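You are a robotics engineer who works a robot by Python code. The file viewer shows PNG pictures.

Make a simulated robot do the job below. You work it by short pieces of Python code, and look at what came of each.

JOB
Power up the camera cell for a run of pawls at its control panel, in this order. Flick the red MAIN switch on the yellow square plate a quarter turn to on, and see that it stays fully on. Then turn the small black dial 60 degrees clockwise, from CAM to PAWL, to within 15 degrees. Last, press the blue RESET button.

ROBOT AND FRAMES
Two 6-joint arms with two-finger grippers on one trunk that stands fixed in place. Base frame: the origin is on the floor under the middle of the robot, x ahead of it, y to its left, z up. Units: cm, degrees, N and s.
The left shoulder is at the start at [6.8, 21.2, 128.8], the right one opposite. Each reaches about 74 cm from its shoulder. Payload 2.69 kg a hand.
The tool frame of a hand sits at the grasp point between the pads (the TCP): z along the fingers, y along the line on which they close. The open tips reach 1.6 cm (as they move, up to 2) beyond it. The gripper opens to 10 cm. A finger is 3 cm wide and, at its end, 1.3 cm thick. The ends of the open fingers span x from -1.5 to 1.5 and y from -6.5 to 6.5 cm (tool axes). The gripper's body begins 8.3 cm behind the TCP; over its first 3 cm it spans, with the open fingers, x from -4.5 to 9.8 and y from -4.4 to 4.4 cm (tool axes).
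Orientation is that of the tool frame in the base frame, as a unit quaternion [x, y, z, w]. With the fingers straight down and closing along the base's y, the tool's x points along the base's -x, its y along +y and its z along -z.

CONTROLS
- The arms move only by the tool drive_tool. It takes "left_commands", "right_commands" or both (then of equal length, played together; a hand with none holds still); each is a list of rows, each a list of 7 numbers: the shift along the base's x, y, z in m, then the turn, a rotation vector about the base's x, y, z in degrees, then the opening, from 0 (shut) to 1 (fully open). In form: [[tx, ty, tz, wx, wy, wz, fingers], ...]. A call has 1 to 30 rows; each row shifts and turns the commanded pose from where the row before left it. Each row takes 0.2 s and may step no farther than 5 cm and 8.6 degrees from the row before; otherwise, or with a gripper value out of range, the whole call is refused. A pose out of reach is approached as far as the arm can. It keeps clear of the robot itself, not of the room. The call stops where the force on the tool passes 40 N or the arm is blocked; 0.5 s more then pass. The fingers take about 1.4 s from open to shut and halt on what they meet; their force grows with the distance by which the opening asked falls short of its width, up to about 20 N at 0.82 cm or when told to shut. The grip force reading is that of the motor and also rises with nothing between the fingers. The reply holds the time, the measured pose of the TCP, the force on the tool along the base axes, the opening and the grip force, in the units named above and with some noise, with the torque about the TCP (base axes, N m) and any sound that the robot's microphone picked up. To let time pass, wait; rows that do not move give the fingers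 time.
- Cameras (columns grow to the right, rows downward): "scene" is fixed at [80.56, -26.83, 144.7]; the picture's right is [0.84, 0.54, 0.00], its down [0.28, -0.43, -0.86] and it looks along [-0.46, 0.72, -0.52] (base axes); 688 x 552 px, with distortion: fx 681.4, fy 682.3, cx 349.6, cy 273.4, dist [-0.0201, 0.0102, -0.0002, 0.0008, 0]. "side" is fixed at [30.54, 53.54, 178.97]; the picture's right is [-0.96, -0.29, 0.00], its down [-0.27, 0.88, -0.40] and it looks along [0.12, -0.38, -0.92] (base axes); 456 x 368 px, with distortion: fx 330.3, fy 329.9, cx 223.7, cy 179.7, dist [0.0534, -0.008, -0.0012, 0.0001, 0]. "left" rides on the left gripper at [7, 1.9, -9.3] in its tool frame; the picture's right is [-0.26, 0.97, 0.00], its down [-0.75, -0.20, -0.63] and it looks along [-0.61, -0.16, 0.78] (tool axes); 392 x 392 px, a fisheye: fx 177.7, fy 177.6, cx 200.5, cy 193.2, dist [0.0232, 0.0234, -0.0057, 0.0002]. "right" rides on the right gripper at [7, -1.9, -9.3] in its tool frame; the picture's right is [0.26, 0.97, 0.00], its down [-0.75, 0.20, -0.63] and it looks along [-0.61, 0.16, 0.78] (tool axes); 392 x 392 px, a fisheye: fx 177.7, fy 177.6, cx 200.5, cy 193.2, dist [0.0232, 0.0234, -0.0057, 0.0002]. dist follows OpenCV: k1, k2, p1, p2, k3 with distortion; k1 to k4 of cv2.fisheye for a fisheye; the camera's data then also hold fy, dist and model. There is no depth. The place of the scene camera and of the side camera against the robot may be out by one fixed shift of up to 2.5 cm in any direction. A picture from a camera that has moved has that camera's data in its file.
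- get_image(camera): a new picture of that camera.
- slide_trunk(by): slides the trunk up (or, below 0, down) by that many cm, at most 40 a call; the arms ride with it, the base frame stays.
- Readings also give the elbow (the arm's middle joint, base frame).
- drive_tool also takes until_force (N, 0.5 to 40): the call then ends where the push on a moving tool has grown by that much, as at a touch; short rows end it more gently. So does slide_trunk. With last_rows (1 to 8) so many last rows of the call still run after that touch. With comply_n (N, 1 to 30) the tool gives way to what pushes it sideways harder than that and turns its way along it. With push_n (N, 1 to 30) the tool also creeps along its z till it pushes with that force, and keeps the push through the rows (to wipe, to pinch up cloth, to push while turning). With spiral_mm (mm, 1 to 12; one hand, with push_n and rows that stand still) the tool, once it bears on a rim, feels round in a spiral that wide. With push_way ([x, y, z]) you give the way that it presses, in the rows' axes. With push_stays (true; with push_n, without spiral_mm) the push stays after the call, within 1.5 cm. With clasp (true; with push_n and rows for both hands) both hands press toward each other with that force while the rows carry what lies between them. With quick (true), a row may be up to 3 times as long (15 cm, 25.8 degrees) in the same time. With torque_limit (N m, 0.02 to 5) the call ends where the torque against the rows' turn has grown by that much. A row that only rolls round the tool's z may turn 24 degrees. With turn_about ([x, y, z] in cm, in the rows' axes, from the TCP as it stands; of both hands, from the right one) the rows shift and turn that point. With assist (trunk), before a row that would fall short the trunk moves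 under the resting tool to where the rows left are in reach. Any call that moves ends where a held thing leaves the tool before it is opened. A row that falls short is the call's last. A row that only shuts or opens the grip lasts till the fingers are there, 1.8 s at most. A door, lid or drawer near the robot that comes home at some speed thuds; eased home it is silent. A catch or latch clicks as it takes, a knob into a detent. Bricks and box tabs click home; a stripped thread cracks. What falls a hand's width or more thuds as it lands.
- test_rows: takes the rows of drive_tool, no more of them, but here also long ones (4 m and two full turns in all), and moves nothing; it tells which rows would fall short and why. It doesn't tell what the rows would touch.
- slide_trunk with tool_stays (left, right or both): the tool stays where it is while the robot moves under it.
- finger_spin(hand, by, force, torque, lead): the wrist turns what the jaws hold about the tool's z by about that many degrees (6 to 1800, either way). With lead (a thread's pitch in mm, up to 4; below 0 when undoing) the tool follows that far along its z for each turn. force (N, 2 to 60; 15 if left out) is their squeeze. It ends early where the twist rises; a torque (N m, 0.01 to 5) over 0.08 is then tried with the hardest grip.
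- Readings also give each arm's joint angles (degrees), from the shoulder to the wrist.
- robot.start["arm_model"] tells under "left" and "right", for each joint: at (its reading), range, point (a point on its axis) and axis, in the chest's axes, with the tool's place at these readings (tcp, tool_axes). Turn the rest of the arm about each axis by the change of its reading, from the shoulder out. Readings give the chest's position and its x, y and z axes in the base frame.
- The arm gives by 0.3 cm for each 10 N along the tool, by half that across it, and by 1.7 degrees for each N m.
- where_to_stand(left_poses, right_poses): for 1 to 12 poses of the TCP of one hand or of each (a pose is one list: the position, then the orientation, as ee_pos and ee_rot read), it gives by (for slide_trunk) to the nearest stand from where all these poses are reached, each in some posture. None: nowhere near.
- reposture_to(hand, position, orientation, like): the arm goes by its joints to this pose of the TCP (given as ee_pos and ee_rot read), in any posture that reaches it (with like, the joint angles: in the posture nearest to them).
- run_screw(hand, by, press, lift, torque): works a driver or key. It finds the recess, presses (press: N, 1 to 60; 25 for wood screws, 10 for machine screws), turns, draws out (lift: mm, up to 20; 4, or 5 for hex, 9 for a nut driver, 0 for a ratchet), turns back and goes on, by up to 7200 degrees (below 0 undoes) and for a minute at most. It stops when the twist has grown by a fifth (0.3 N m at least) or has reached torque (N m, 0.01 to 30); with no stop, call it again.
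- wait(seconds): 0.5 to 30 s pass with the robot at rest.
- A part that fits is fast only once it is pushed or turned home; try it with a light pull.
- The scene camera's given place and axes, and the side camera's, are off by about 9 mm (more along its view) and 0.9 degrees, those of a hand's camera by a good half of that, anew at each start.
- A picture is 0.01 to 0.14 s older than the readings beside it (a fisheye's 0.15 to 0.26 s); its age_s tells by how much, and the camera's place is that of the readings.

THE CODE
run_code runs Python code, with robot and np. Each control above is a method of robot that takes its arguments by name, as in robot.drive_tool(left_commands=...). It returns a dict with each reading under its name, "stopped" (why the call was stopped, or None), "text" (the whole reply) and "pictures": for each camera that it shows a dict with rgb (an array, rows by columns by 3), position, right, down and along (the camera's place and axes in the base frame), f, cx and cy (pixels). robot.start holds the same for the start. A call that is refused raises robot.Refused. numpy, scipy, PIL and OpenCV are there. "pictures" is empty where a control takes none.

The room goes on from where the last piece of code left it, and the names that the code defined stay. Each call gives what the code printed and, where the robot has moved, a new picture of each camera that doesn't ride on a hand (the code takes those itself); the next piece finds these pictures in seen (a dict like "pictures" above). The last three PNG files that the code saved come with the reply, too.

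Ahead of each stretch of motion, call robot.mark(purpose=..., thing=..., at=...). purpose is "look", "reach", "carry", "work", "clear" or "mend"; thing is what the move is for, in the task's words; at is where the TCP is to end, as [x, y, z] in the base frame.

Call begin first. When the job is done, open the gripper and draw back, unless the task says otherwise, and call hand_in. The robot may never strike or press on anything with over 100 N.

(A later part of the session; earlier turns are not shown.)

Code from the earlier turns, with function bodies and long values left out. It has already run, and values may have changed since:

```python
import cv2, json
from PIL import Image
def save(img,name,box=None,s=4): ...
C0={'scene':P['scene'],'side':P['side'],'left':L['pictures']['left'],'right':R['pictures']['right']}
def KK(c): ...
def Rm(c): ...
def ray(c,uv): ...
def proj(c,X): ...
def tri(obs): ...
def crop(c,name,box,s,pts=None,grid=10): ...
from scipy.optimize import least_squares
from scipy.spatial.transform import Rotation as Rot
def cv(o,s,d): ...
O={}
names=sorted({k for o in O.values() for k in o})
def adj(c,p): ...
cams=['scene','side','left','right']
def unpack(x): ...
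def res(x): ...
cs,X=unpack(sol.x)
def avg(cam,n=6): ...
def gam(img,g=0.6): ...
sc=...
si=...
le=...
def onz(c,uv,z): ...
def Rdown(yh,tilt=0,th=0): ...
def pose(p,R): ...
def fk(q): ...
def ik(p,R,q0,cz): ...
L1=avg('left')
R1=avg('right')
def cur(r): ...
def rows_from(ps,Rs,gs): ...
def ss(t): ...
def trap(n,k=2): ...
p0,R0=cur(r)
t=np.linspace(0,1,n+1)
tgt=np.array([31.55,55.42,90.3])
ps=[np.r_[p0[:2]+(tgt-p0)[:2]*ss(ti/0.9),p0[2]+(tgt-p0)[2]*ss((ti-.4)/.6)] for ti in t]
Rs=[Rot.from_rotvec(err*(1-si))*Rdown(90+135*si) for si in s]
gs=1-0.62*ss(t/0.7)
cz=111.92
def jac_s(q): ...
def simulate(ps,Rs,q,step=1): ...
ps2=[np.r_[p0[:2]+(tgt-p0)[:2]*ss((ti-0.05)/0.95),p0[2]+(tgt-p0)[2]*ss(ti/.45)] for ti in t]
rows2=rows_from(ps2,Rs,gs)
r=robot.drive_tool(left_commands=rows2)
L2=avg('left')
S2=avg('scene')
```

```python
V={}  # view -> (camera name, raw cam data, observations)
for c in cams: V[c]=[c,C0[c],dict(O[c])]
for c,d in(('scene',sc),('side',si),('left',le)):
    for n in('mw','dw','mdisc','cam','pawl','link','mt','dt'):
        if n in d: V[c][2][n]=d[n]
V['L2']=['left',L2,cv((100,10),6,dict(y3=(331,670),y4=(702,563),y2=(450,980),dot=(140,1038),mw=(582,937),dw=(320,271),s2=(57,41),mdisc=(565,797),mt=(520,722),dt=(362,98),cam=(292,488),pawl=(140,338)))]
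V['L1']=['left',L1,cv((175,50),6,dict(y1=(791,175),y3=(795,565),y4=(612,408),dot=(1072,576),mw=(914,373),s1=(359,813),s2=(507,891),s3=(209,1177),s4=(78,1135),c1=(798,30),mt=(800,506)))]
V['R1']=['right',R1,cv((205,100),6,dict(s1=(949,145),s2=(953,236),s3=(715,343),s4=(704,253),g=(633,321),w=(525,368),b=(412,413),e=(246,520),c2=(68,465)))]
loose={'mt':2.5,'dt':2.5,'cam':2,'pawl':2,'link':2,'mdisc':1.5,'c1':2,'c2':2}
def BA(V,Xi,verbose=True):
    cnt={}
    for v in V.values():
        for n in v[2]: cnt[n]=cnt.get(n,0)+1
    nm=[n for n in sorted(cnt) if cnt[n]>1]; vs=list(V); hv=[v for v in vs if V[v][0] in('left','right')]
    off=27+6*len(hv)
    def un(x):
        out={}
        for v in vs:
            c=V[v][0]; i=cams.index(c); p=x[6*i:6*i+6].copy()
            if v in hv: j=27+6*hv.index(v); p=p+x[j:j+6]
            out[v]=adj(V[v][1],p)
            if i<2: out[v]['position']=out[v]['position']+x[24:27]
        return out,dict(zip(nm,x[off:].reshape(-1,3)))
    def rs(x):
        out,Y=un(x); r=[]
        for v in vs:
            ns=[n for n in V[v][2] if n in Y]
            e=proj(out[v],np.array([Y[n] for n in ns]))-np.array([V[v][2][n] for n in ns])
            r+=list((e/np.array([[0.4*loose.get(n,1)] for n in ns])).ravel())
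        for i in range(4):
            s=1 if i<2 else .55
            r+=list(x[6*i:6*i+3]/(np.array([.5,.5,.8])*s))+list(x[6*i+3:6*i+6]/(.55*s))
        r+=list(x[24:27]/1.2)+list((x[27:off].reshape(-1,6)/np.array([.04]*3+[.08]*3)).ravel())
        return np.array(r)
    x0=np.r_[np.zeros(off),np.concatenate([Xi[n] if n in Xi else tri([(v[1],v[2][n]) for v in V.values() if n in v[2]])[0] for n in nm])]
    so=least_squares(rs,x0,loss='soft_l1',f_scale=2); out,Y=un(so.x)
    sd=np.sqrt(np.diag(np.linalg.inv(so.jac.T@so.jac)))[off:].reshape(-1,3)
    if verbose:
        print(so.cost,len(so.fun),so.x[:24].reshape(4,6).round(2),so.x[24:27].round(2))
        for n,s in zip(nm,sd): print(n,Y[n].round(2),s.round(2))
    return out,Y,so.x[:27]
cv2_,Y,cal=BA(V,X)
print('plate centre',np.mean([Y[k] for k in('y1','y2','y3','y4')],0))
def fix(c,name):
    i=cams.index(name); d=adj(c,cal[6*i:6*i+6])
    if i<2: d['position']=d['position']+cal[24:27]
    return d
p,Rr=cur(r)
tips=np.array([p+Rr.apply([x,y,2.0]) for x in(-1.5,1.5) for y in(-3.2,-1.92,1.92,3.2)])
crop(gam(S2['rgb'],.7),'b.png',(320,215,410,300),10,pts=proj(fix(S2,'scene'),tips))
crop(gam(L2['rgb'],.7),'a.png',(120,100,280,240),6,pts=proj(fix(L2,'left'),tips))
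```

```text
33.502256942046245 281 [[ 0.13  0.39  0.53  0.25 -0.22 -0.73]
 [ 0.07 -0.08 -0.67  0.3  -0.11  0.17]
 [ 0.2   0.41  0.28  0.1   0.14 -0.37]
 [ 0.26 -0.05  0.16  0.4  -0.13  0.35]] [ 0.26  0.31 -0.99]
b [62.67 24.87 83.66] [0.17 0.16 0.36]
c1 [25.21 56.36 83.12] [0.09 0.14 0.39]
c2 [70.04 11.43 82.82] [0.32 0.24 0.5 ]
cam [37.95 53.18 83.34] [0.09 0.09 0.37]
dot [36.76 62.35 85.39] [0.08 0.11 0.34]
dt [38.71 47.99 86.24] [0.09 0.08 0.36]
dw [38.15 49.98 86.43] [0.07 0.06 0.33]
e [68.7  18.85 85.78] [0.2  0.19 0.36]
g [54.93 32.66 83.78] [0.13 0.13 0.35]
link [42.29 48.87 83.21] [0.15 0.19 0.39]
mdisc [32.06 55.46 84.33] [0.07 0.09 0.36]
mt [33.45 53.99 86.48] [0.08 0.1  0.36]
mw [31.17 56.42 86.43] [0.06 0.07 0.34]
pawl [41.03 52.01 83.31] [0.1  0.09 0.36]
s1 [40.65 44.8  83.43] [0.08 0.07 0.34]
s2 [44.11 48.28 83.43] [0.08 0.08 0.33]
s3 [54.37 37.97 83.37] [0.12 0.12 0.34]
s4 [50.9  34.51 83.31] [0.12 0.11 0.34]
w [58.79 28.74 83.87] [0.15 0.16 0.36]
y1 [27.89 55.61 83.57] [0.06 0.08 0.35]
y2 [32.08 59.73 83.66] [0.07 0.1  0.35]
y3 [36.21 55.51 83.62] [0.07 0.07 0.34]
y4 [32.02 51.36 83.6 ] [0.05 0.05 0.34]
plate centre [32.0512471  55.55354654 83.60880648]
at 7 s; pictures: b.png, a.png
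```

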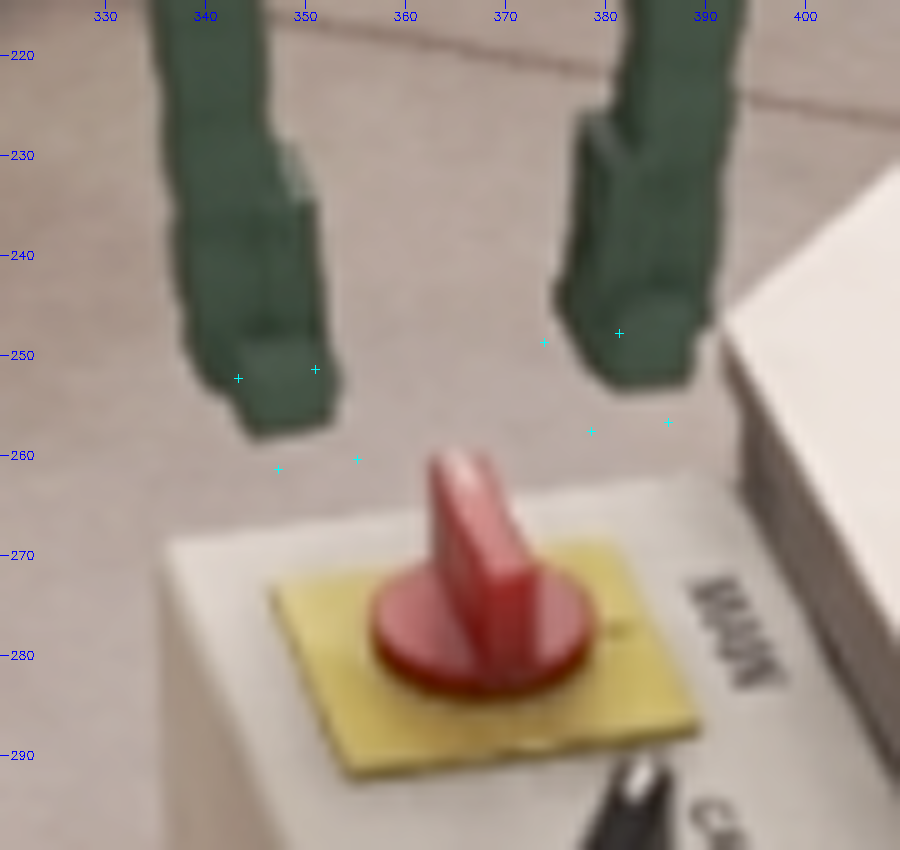

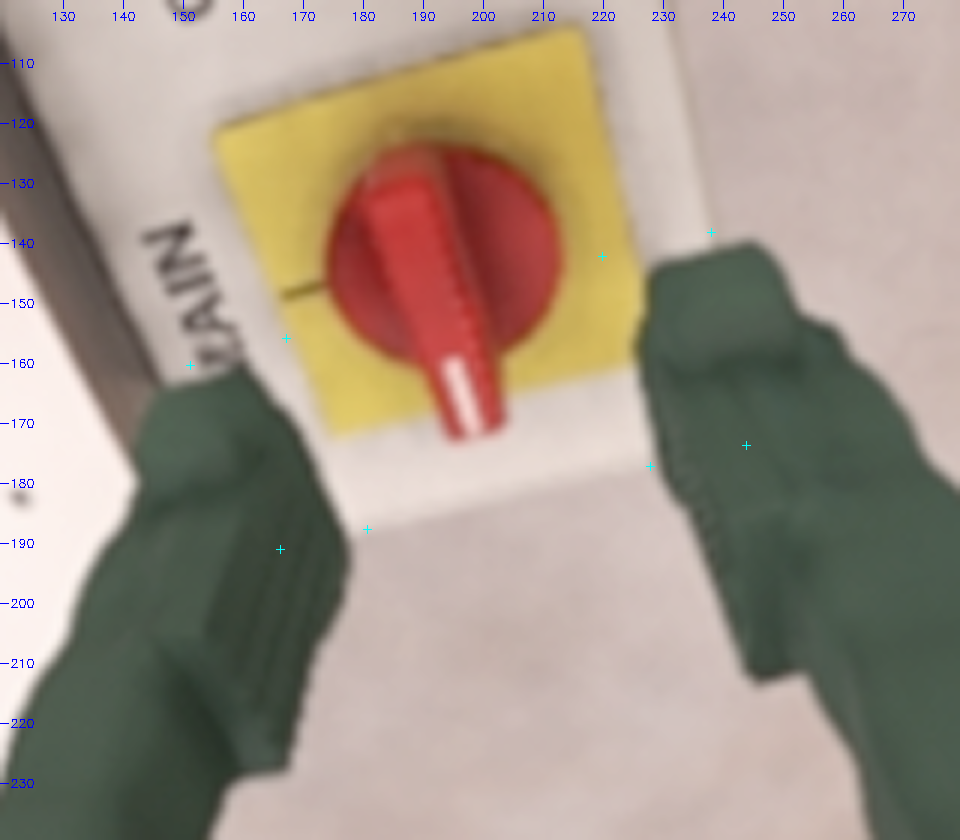

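```python
def line(r,p1,R1_,g0,g1,n,k=1):
    p0,R0=cur(r); s=trap(n,k) if n>2*k else np.linspace(0,1,n+1); w=(R1_*R0.inv()).as_rotvec()
    return rows_from([p0+(np.array(p1)-p0)*a for a in s],[Rot.from_rotvec(w*a)*R0 for a in s],[g0+(g1-g0)*a for a in s])
def brief(r):
    p,Rr=cur(r); y=Rr.apply([0,1,0])
    print('t',r['time_s'],'p',p,'yh',round(np.degrees(np.arctan2(y[1],y[0]))%360,1),'F',r['left_contact_force'],'T',r['left_wrist_torque'],'open',r['left_opening'],r['left_grip_force'],'stop',r['stopped'],[l for l in r['text'].split('\n') if 'sound' in l.lower() or 'hear' in l.lower() or 'click' in l.lower()])
MA=np.array([32.05,55.52,86.35])
robot.mark(purpose='reach',thing='red MAIN switch',at=[float(v) for v in MA])
r=robot.drive_tool(left_commands=line(r,MA,Rdown(224.6),.38,.26,6),until_force=5); brief(r)
if r['stopped'] is None:
    r=robot.drive_tool(left_commands=[[0,0,0,0,0,0,0]]); print(r['text'])
L3=avg('left'); S3=avg('scene')
crop(gam(L3['rgb'],.7),'a.png',(120,100,280,240),6)
crop(gam(S3['rgb'],.7),'b.png',(320,225,410,310),10)
```

```text
t 9.0 p [31.96 55.46 86.4 ] yh 224.6 F [0.4, -0.7, 0.1] T [-0.03, -0.01, -0.01] open 2.63 0.1 stop None []
time_s: 10.0
left_ee_pos: [32.14, 55.57, 86.34]
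left_ee_rot: [0.922, -0.386, 0.0, -0.001]
left_contact_force: [2.9, 2.0, -0.1]
left_mean force: [1.15, 1.07, 0.14]
left_wrist_torque: [-0.04, -0.01, 0.01]
left_opening: 0.98
left_grip_force: 19.9
left_joint angles: [-3.1, 84.7, 0.0, 70.2, -94.1, 85.3, -66.0]
left_elbow: [9.15, 49.67, 108.92]
right_ee_pos: [52.62, 2.23, 112.16]
right_ee_rot: [0.0, 1.0, -0.001, 0.0]
right_contact_force: [0.8, -0.5, 0.3]
right_mean force: [0.06, 0.02, -0.08]
right_wrist_torque: [0.01, 0.01, -0.02]
right_opening: 9.96
right_grip_force: 0.1
right_joint angles: [112.2, 5.0, 0.0, 8.8, -156.3, 114.9, -157.4]
right_elbow: [33.68, -10.68, 124.78]
left joints allow a turn about the tool's z of: [100.0, -230.0]
trunk travel left (down, up): [-67.5, 26.5]
chest position: [0.05, 0.07, 111.82]
chest axes: [[1.0, -0.0003, -0.0009], [0.0003, 1.0, -0.0009], [0.0009, 0.0009, 1.0]]
at 10 s; pictures: scene, side, a.png, b.png
```

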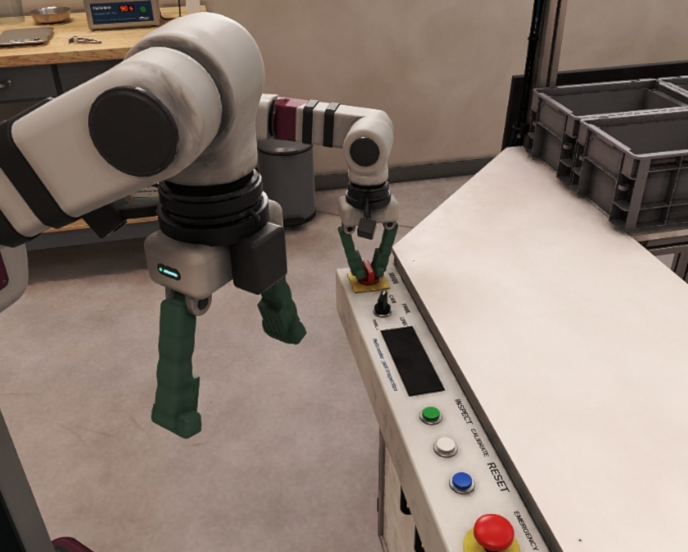

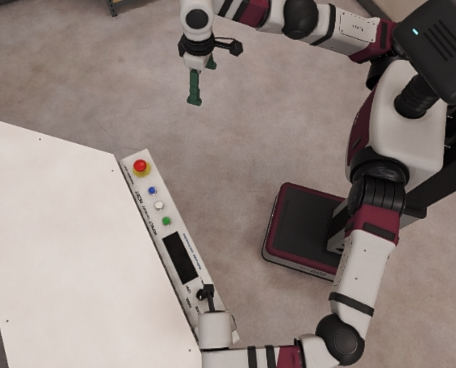

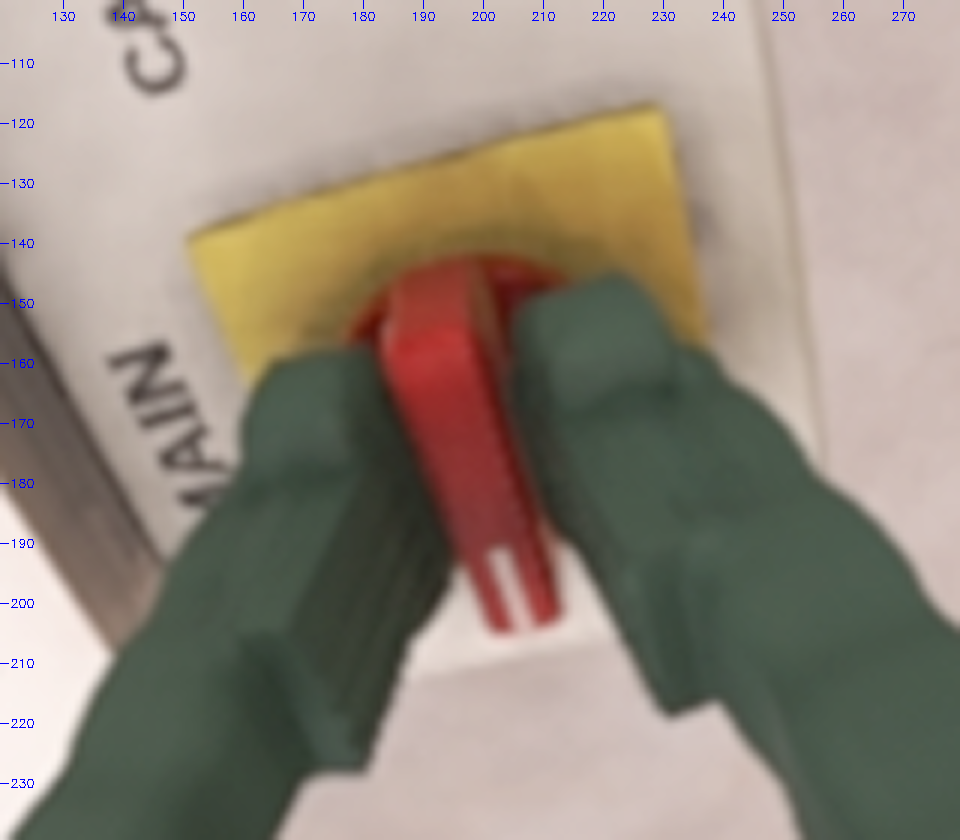

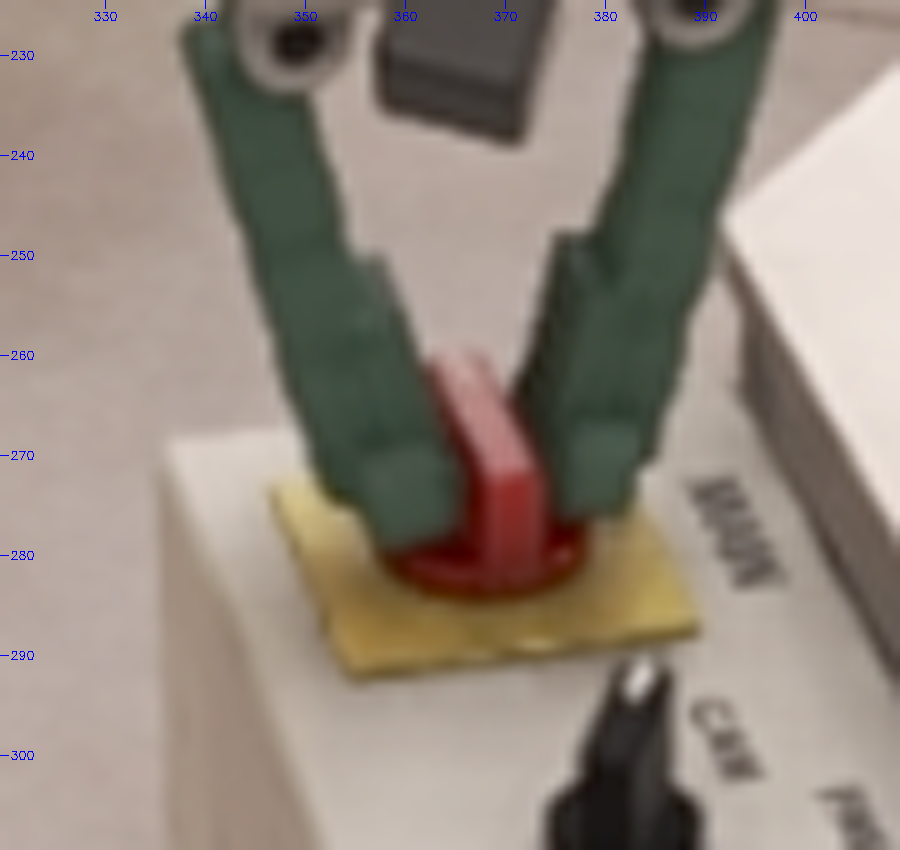

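```python
robot.mark(purpose='work',thing='red MAIN switch',at=[32.1,55.55,86.35])
d=np.diff(trap(8,1))*-91
r=robot.drive_tool(left_commands=[[0,0,0,0,0,float(a),0] for a in d],torque_limit=0.9); print(r['text']); brief(r)
L4=avg('left'); S4=avg('scene')
crop(gam(L4['rgb'],.7),'a.png',(120,100,280,240),6)
crop(gam(S4['rgb'],.7),'b.png',(320,225,410,310),10)
```

```text
time_s: 12.0
left_ee_pos: [32.17, 55.57, 86.34]
left_ee_rot: [-0.374, 0.928, -0.001, 0.003]
left_contact_force: [4.8, 2.6, 2.0]
left_wrist_torque: [-0.03, 0.01, 0.38]
left_opening: 1.07
left_grip_force: 20.0
left_joint angles: [-3.3, 84.8, 0.0, 70.1, -93.7, 84.9, -157.0]
left_elbow: [9.08, 50.02, 108.91]
right_ee_pos: [52.61, 2.19, 112.17]
right_ee_rot: [0.0, 1.0, 0.0, 0.0]
right_contact_force: [-0.2, -0.4, -0.8]
right_wrist_torque: [-0.02, -0.02, -0.02]
right_opening: 9.96
right_grip_force: 0.1
right_joint angles: [112.2, 5.0, 0.0, 8.7, -156.3, 114.9, -157.4]
right_elbow: [33.41, -10.76, 125.09]
left joints allow a turn about the tool's z of: [10.0, -330.0]
trunk travel left (down, up): [-67.5, 26.5]
chest position: [0.04, 0.03, 111.83]
chest axes: [[1.0, -0.0001, -0.0007], [0.0001, 1.0, -0.0005], [0.0007, 0.0005, 1.0]]
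heard: click
t 12.0 p [32.17 55.57 86.34] yh 133.9 F [4.8, 2.6, 2.0] T [-0.03, 0.01, 0.38] open 1.07 20.0 stop None ['heard: click']
at 12 s; pictures: scene, side, a.png, b.png
```

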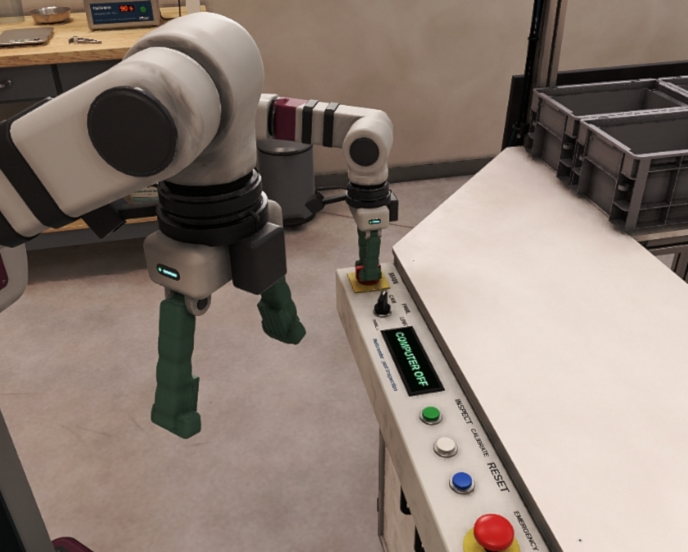

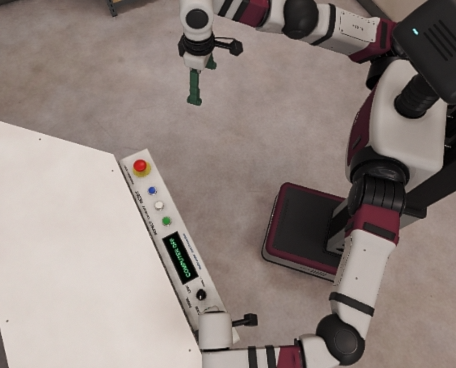

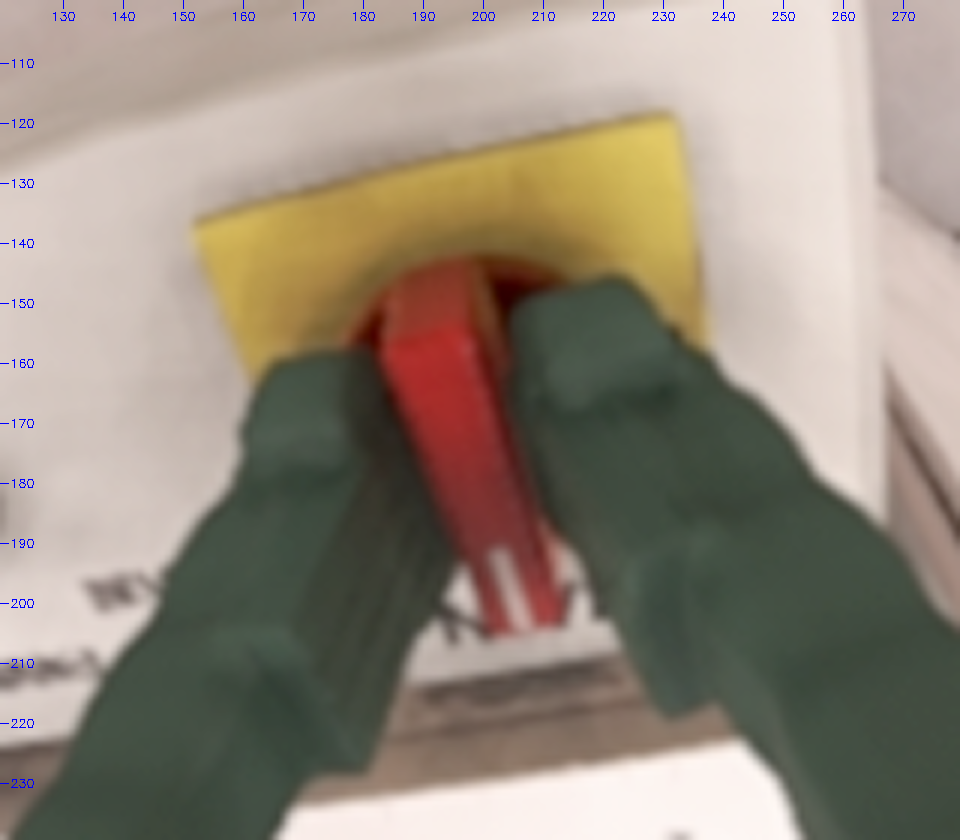

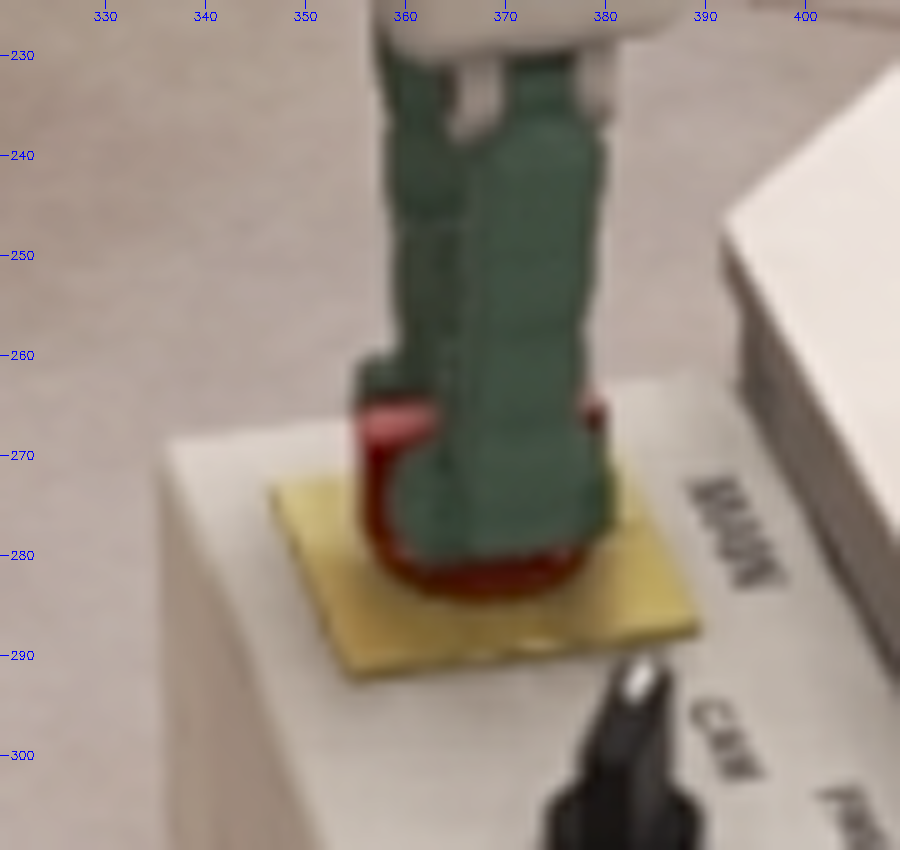

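```python
def hd(a,b): d=b-a; return round(float(np.degrees(np.arctan2(d[1],d[0]))),1)
def bp(c,o,s,uv,z): return onz(c,np.array([o[0]+uv[0]/s-.5,o[1]+uv[1]/s-.5]),z)
def pointer(c,approx,z,rad=14,th=None,show=None):
    # rectify about approx on plane z, and fit the white stripe's long axis
    g=np.arange(-1.0,1.0001,0.02); XX,YY=np.meshgrid(g,g)
    W=np.c_[approx[0]+XX.ravel(),approx[1]+YY.ravel(),np.full(XX.size,z)]
    uv=proj(c,W).astype(np.float32); im=cv2.remap(c['rgb'],uv[:,0].reshape(XX.shape),uv[:,1].reshape(XX.shape),cv2.INTER_CUBIC)
    return im
def rect(c,ctr,z,half=4,res=0.02):
    g=np.arange(-half,half+1e-6,res); A,B=np.meshgrid(g,g)   # right = panel right, up = panel up
    u=np.array([1,-1])/2**.5; v=np.array([1,1])/2**.5
    W=np.c_[ctr[0]+A.ravel()*u[0]-B.ravel()*v[0],ctr[1]+A.ravel()*u[1]-B.ravel()*v[1],np.full(A.size,z)]
    uv=proj(c,W).astype(np.float32); im=cv2.remap(gam(c['rgb'],.7),uv[:,0].reshape(A.shape),uv[:,1].reshape(A.shape),cv2.INTER_CUBIC)
    n=len(g)//2; im=im.copy(); im[n,::4]=(0,255,255); im[::4,n]=(0,255,255); return im
c3,c4=fix(L3,'left'),fix(L4,'left')
a,b=bp(c3,(120,100),6,(188,238),83.6),bp(c3,(120,100),6,(660,103),83.6); print(a,b,hd(b,a))
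a,b=bp(c4,(120,100),6,(193,219),83.6),bp(c4,(120,100),6,(678,113),83.6); print(a,b,hd(a,b))
for c in(c3,c4):
    a,b=bp(c,(120,100),6,(428,340),86.45),bp(c,(120,100),6,(526,630),86.45); print(a,b,hd(a,b))
Image.fromarray(np.vstack([np.hstack([rect(c,(32.1,55.55),z) for c in(fix(L2,'left'),c3,c4)]) for z in(83.6,86.45)])).save('a.png')
```

```text
[36.0945328  55.47677806 83.6       ] [32.00790514 51.32636189 83.6       ] 45.4
[31.69324942 51.43332664 83.6       ] [27.81543076 55.90263349 83.6       ] 130.9
[33.41663281 53.98598181 86.45      ] [30.66149537 56.78487527 86.45      ] 134.5
[30.49071802 54.20712556 86.45      ] [33.37626225 56.95844148 86.45      ] 43.6
at 12 s; pictures: a.png
```

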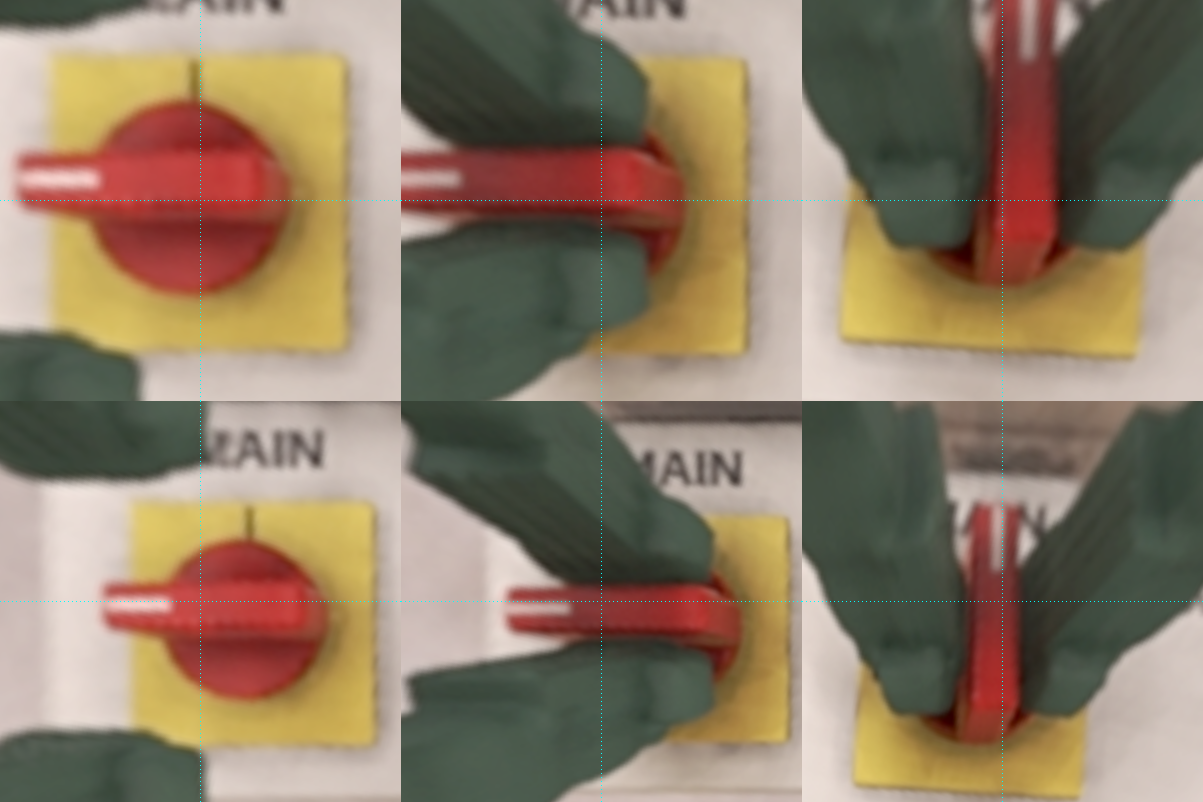

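```python
import time
time.sleep(0.4)
g=robot.get_image(camera='left'); print(g['text'],g['taken'])
L4b=avg('left',3); c4b=fix(L4b,'left'); print(L4b['age_s'],L4b['right'],L4['right'])
Image.fromarray(np.hstack([rect(c4b,(32.1,55.55),z) for z in(83.6,86.45)])).save('a.png')
crop(gam(L4b['rgb'],.7),'b.png',(120,100,280,240),6)
```

```text
taken 
0.244 [-0.4828  0.8758 -0.0041] [-0.4828  0.8758 -0.0041]
at 12 s; pictures: a.png, b.png
```

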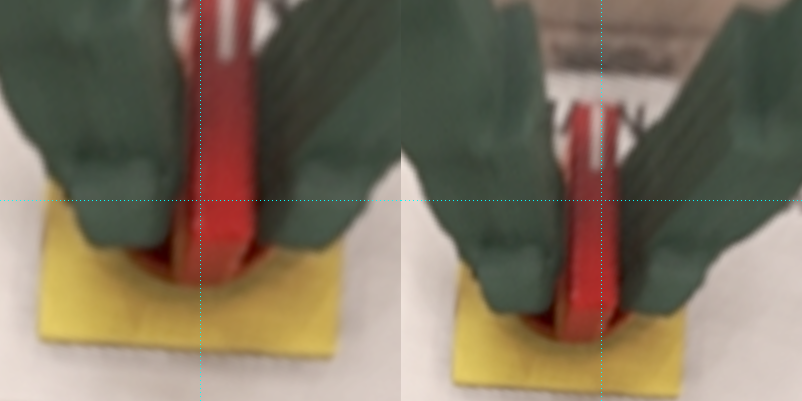

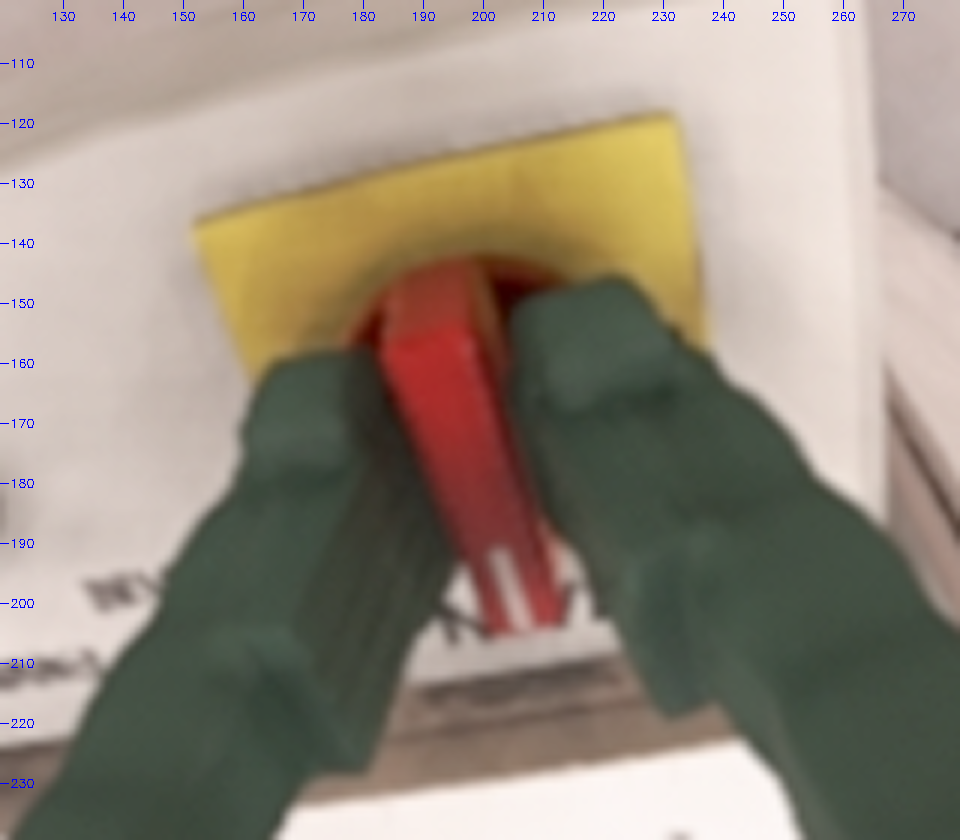

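```python
r=robot.wait(seconds=0.5); brief(r)
L4b=avg('left',3); c4b=fix(L4b,'left')
Image.fromarray(np.hstack([rect(c4b,(32.1,55.55),z) for z in(83.6,86.45)])).save('a.png')
crop(gam(L4b['rgb'],.7),'b.png',(120,100,280,240),6)
```

```text
t 12.5 p [32.17 55.57 86.34] yh 133.9 F [3.2, 2.0, 0.9] T [-0.04, -0.04, 0.35] open 1.07 20.1 stop None []
at 12 s; pictures: scene, side, a.png, b.png
```

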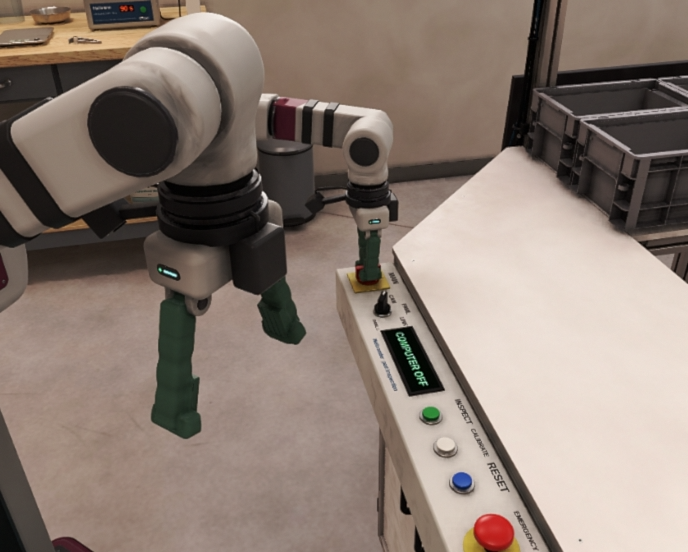

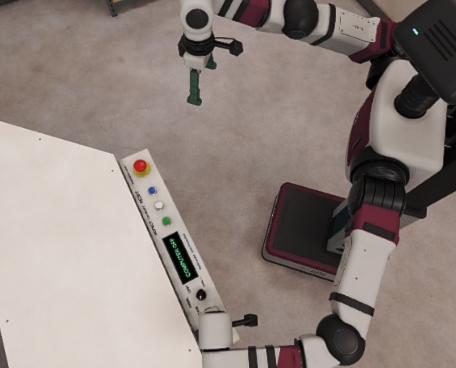

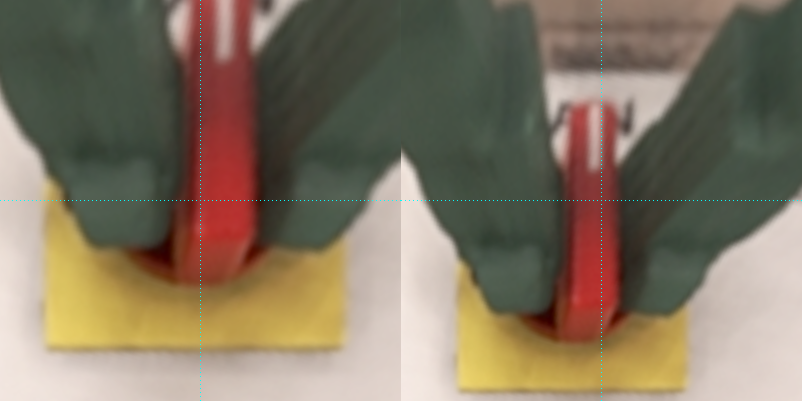

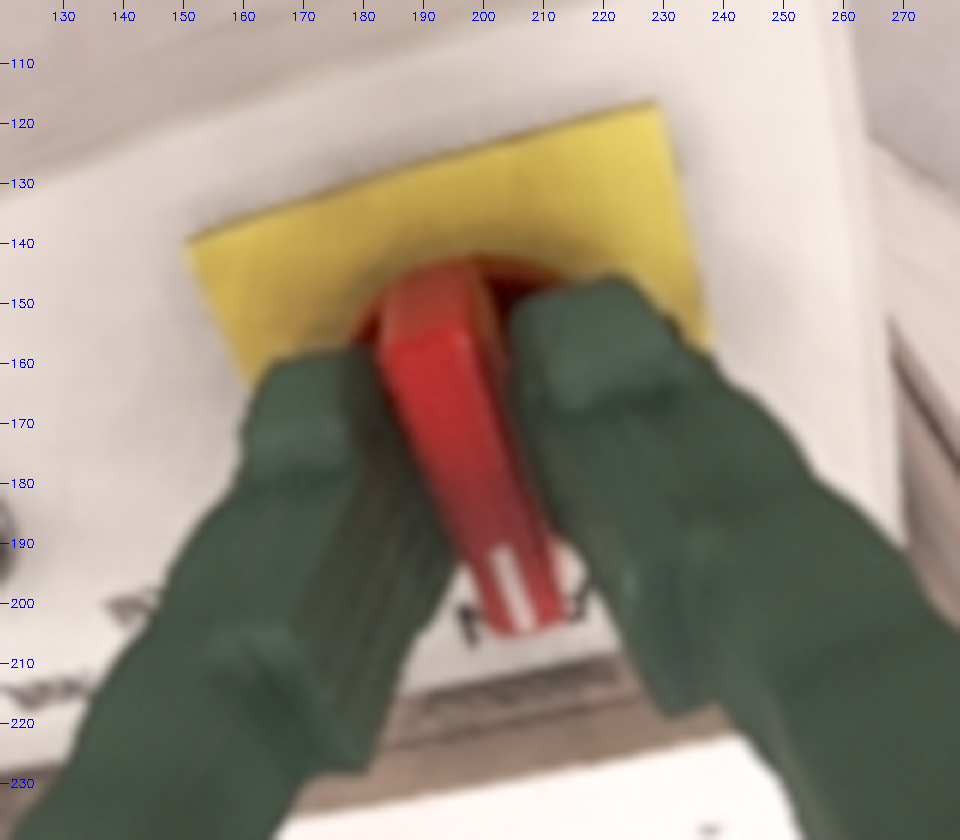

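```python
c2=cv2_['L2']; c2['rgb']=L2['rgb']
ims=[np.hstack([rect(c,(38.4,49.05),z,half=2.5,res=0.0125) for z in(83.6,84.3,86.4)]) for c in(c2,c3)]
Image.fromarray(np.vstack(ims)).save('a.png')
for uv in((323,94),(398,102),(283,310),(357,322),(327,236),(314,307)):
    print(uv,bp(c2,(100,10),6,uv,86.42).round(2))
print(hd(bp(c2,(100,10),6,(360,98),86.42),bp(c2,(100,10),6,(314,307),86.42)))
```

```text
(323, 94) [39.07 48.11 86.42]
(398, 102) [38.25 47.86 86.42]
(283, 310) [38.35 50.59 86.42]
(357, 322) [37.49 50.37 86.42]
(327, 236) [38.26 49.59 86.42]
(314, 307) [38.03 50.41 86.42]
104.7
at 12 s; pictures: a.png
```

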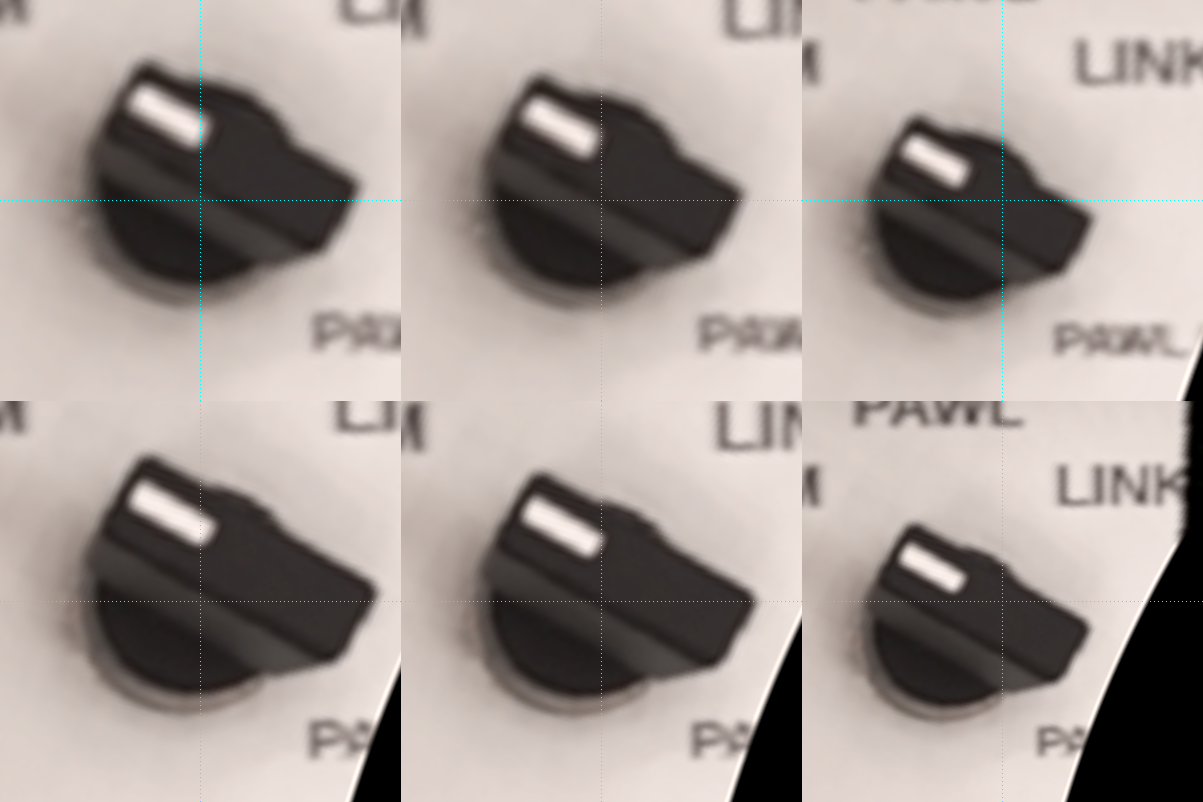

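```python
robot.mark(purpose='clear',thing='red MAIN switch',at=[32.1,55.55,89.3])
rows=[[0,0,0,0,0,0,.28]]+[[0,0,dz/100,0,0,0,.28] for dz in(.8,1.3,.9)]
r=robot.drive_tool(left_commands=rows); brief(r)
L5=avg('left',3); S5=avg('scene',3); c5=fix(L5,'left')
Image.fromarray(np.hstack([rect(c5,(32.1,55.55),z) for z in(83.6,86.45)])).save('a.png')
crop(gam(S5['rgb'],.7),'b.png',(320,225,460,400),6)
```

```text
t 15.2 p [32.05 55.65 89.46] yh 133.4 F [0.2, 0.2, 0.5] T [0.02, -0.01, -0.02] open 2.77 0.0 stop None []
at 15 s; pictures: scene, side, a.png, b.png
```

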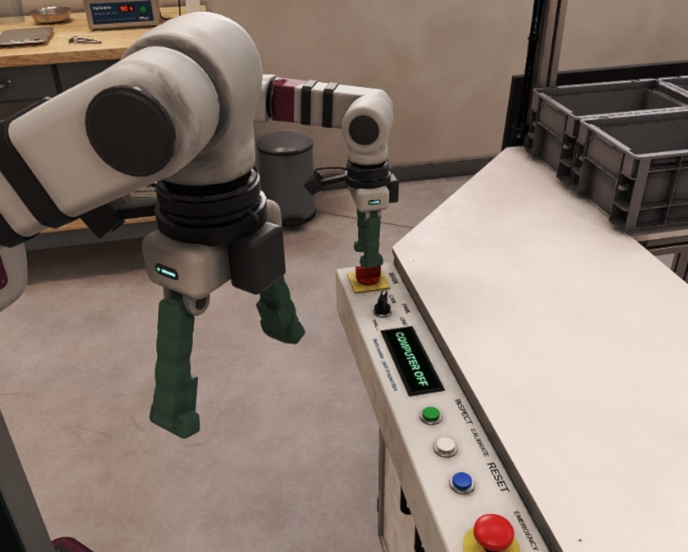

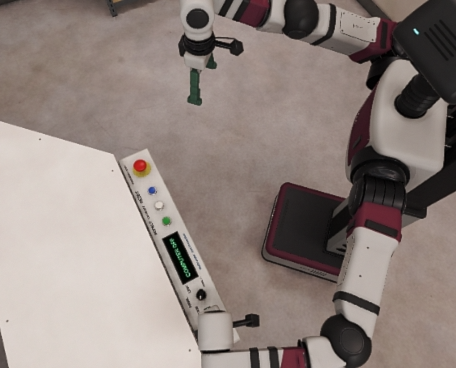

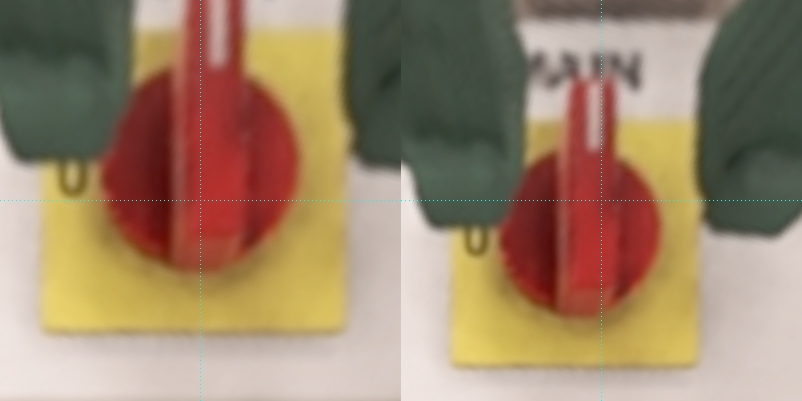

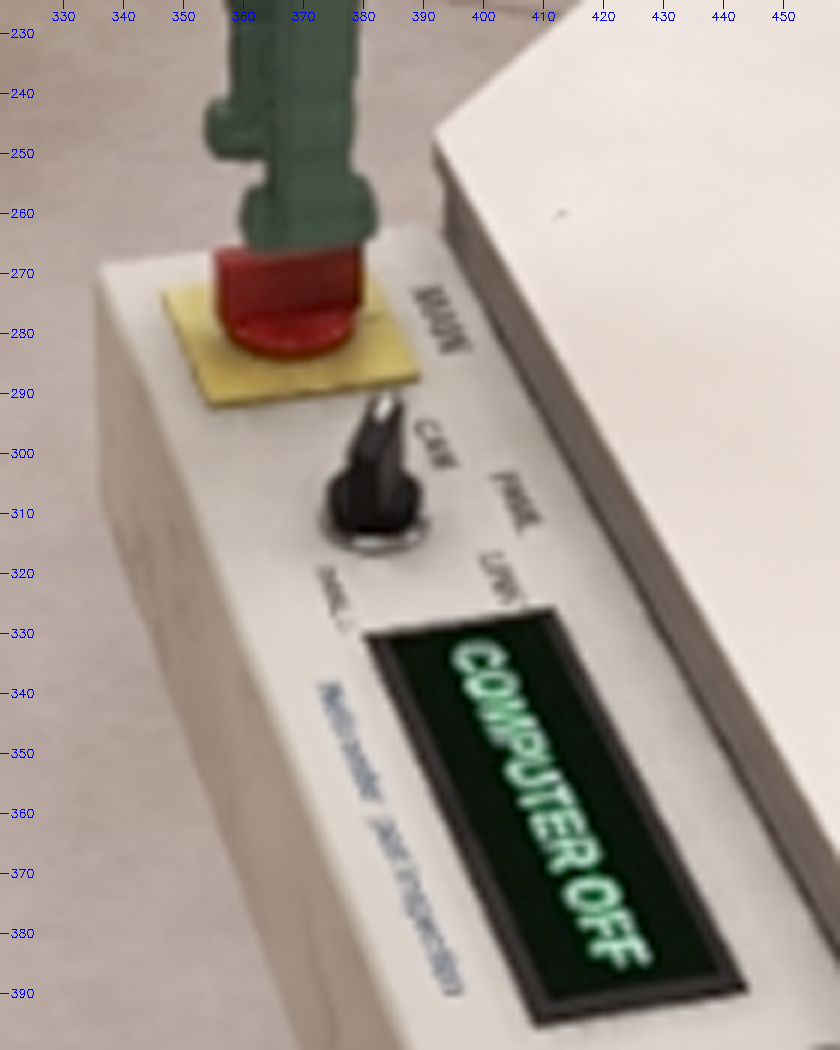

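```python
DI=np.array([38.35,49.27,86.4])
robot.mark(purpose='reach',thing='small black dial',at=[float(v) for v in DI])
p0,R0=cur(r); s=np.r_[trap(9,1),np.ones(3)]; w=(Rdown(195)*R0.inv()).as_rotvec()
zz=np.r_[np.zeros(8),.08,.3,.6,.85,1]
ps=[np.r_[p0[:2]+(DI-p0)[:2]*a,p0[2]+(DI-p0)[2]*b] for a,b in zip(s,zz)]
Rs=[Rot.from_rotvec(w*a)*R0 for a in s]
rows=rows_from(ps,Rs,[.28]*len(ps)); tt=robot.test_rows(left_commands=rows)['text']; print(tt)
if 'every row' in tt:
    r=robot.drive_tool(left_commands=rows); brief(r)
    L6=avg('left',3); S6=avg('scene',3); c6=fix(L6,'left')
    Image.fromarray(np.hstack([rect(c6,DI,z) for z in(83.6,86.42)])).save('a.png')
    crop(gam(S6['rgb'],.7),'b.png',(335,245,425,335),10)
    crop(gam(L6['rgb'],.7),'c.png',(120,100,280,260),6)
```

```text
every row is in reach
t 17.9 p [38.37 49.04 86.41] yh 195.0 F [0.0, 0.5, -0.2] T [-0.03, -0.02, -0.03] open 2.77 0.0 stop None []
at 18 s; pictures: scene, side, a.png, b.png, c.png
```

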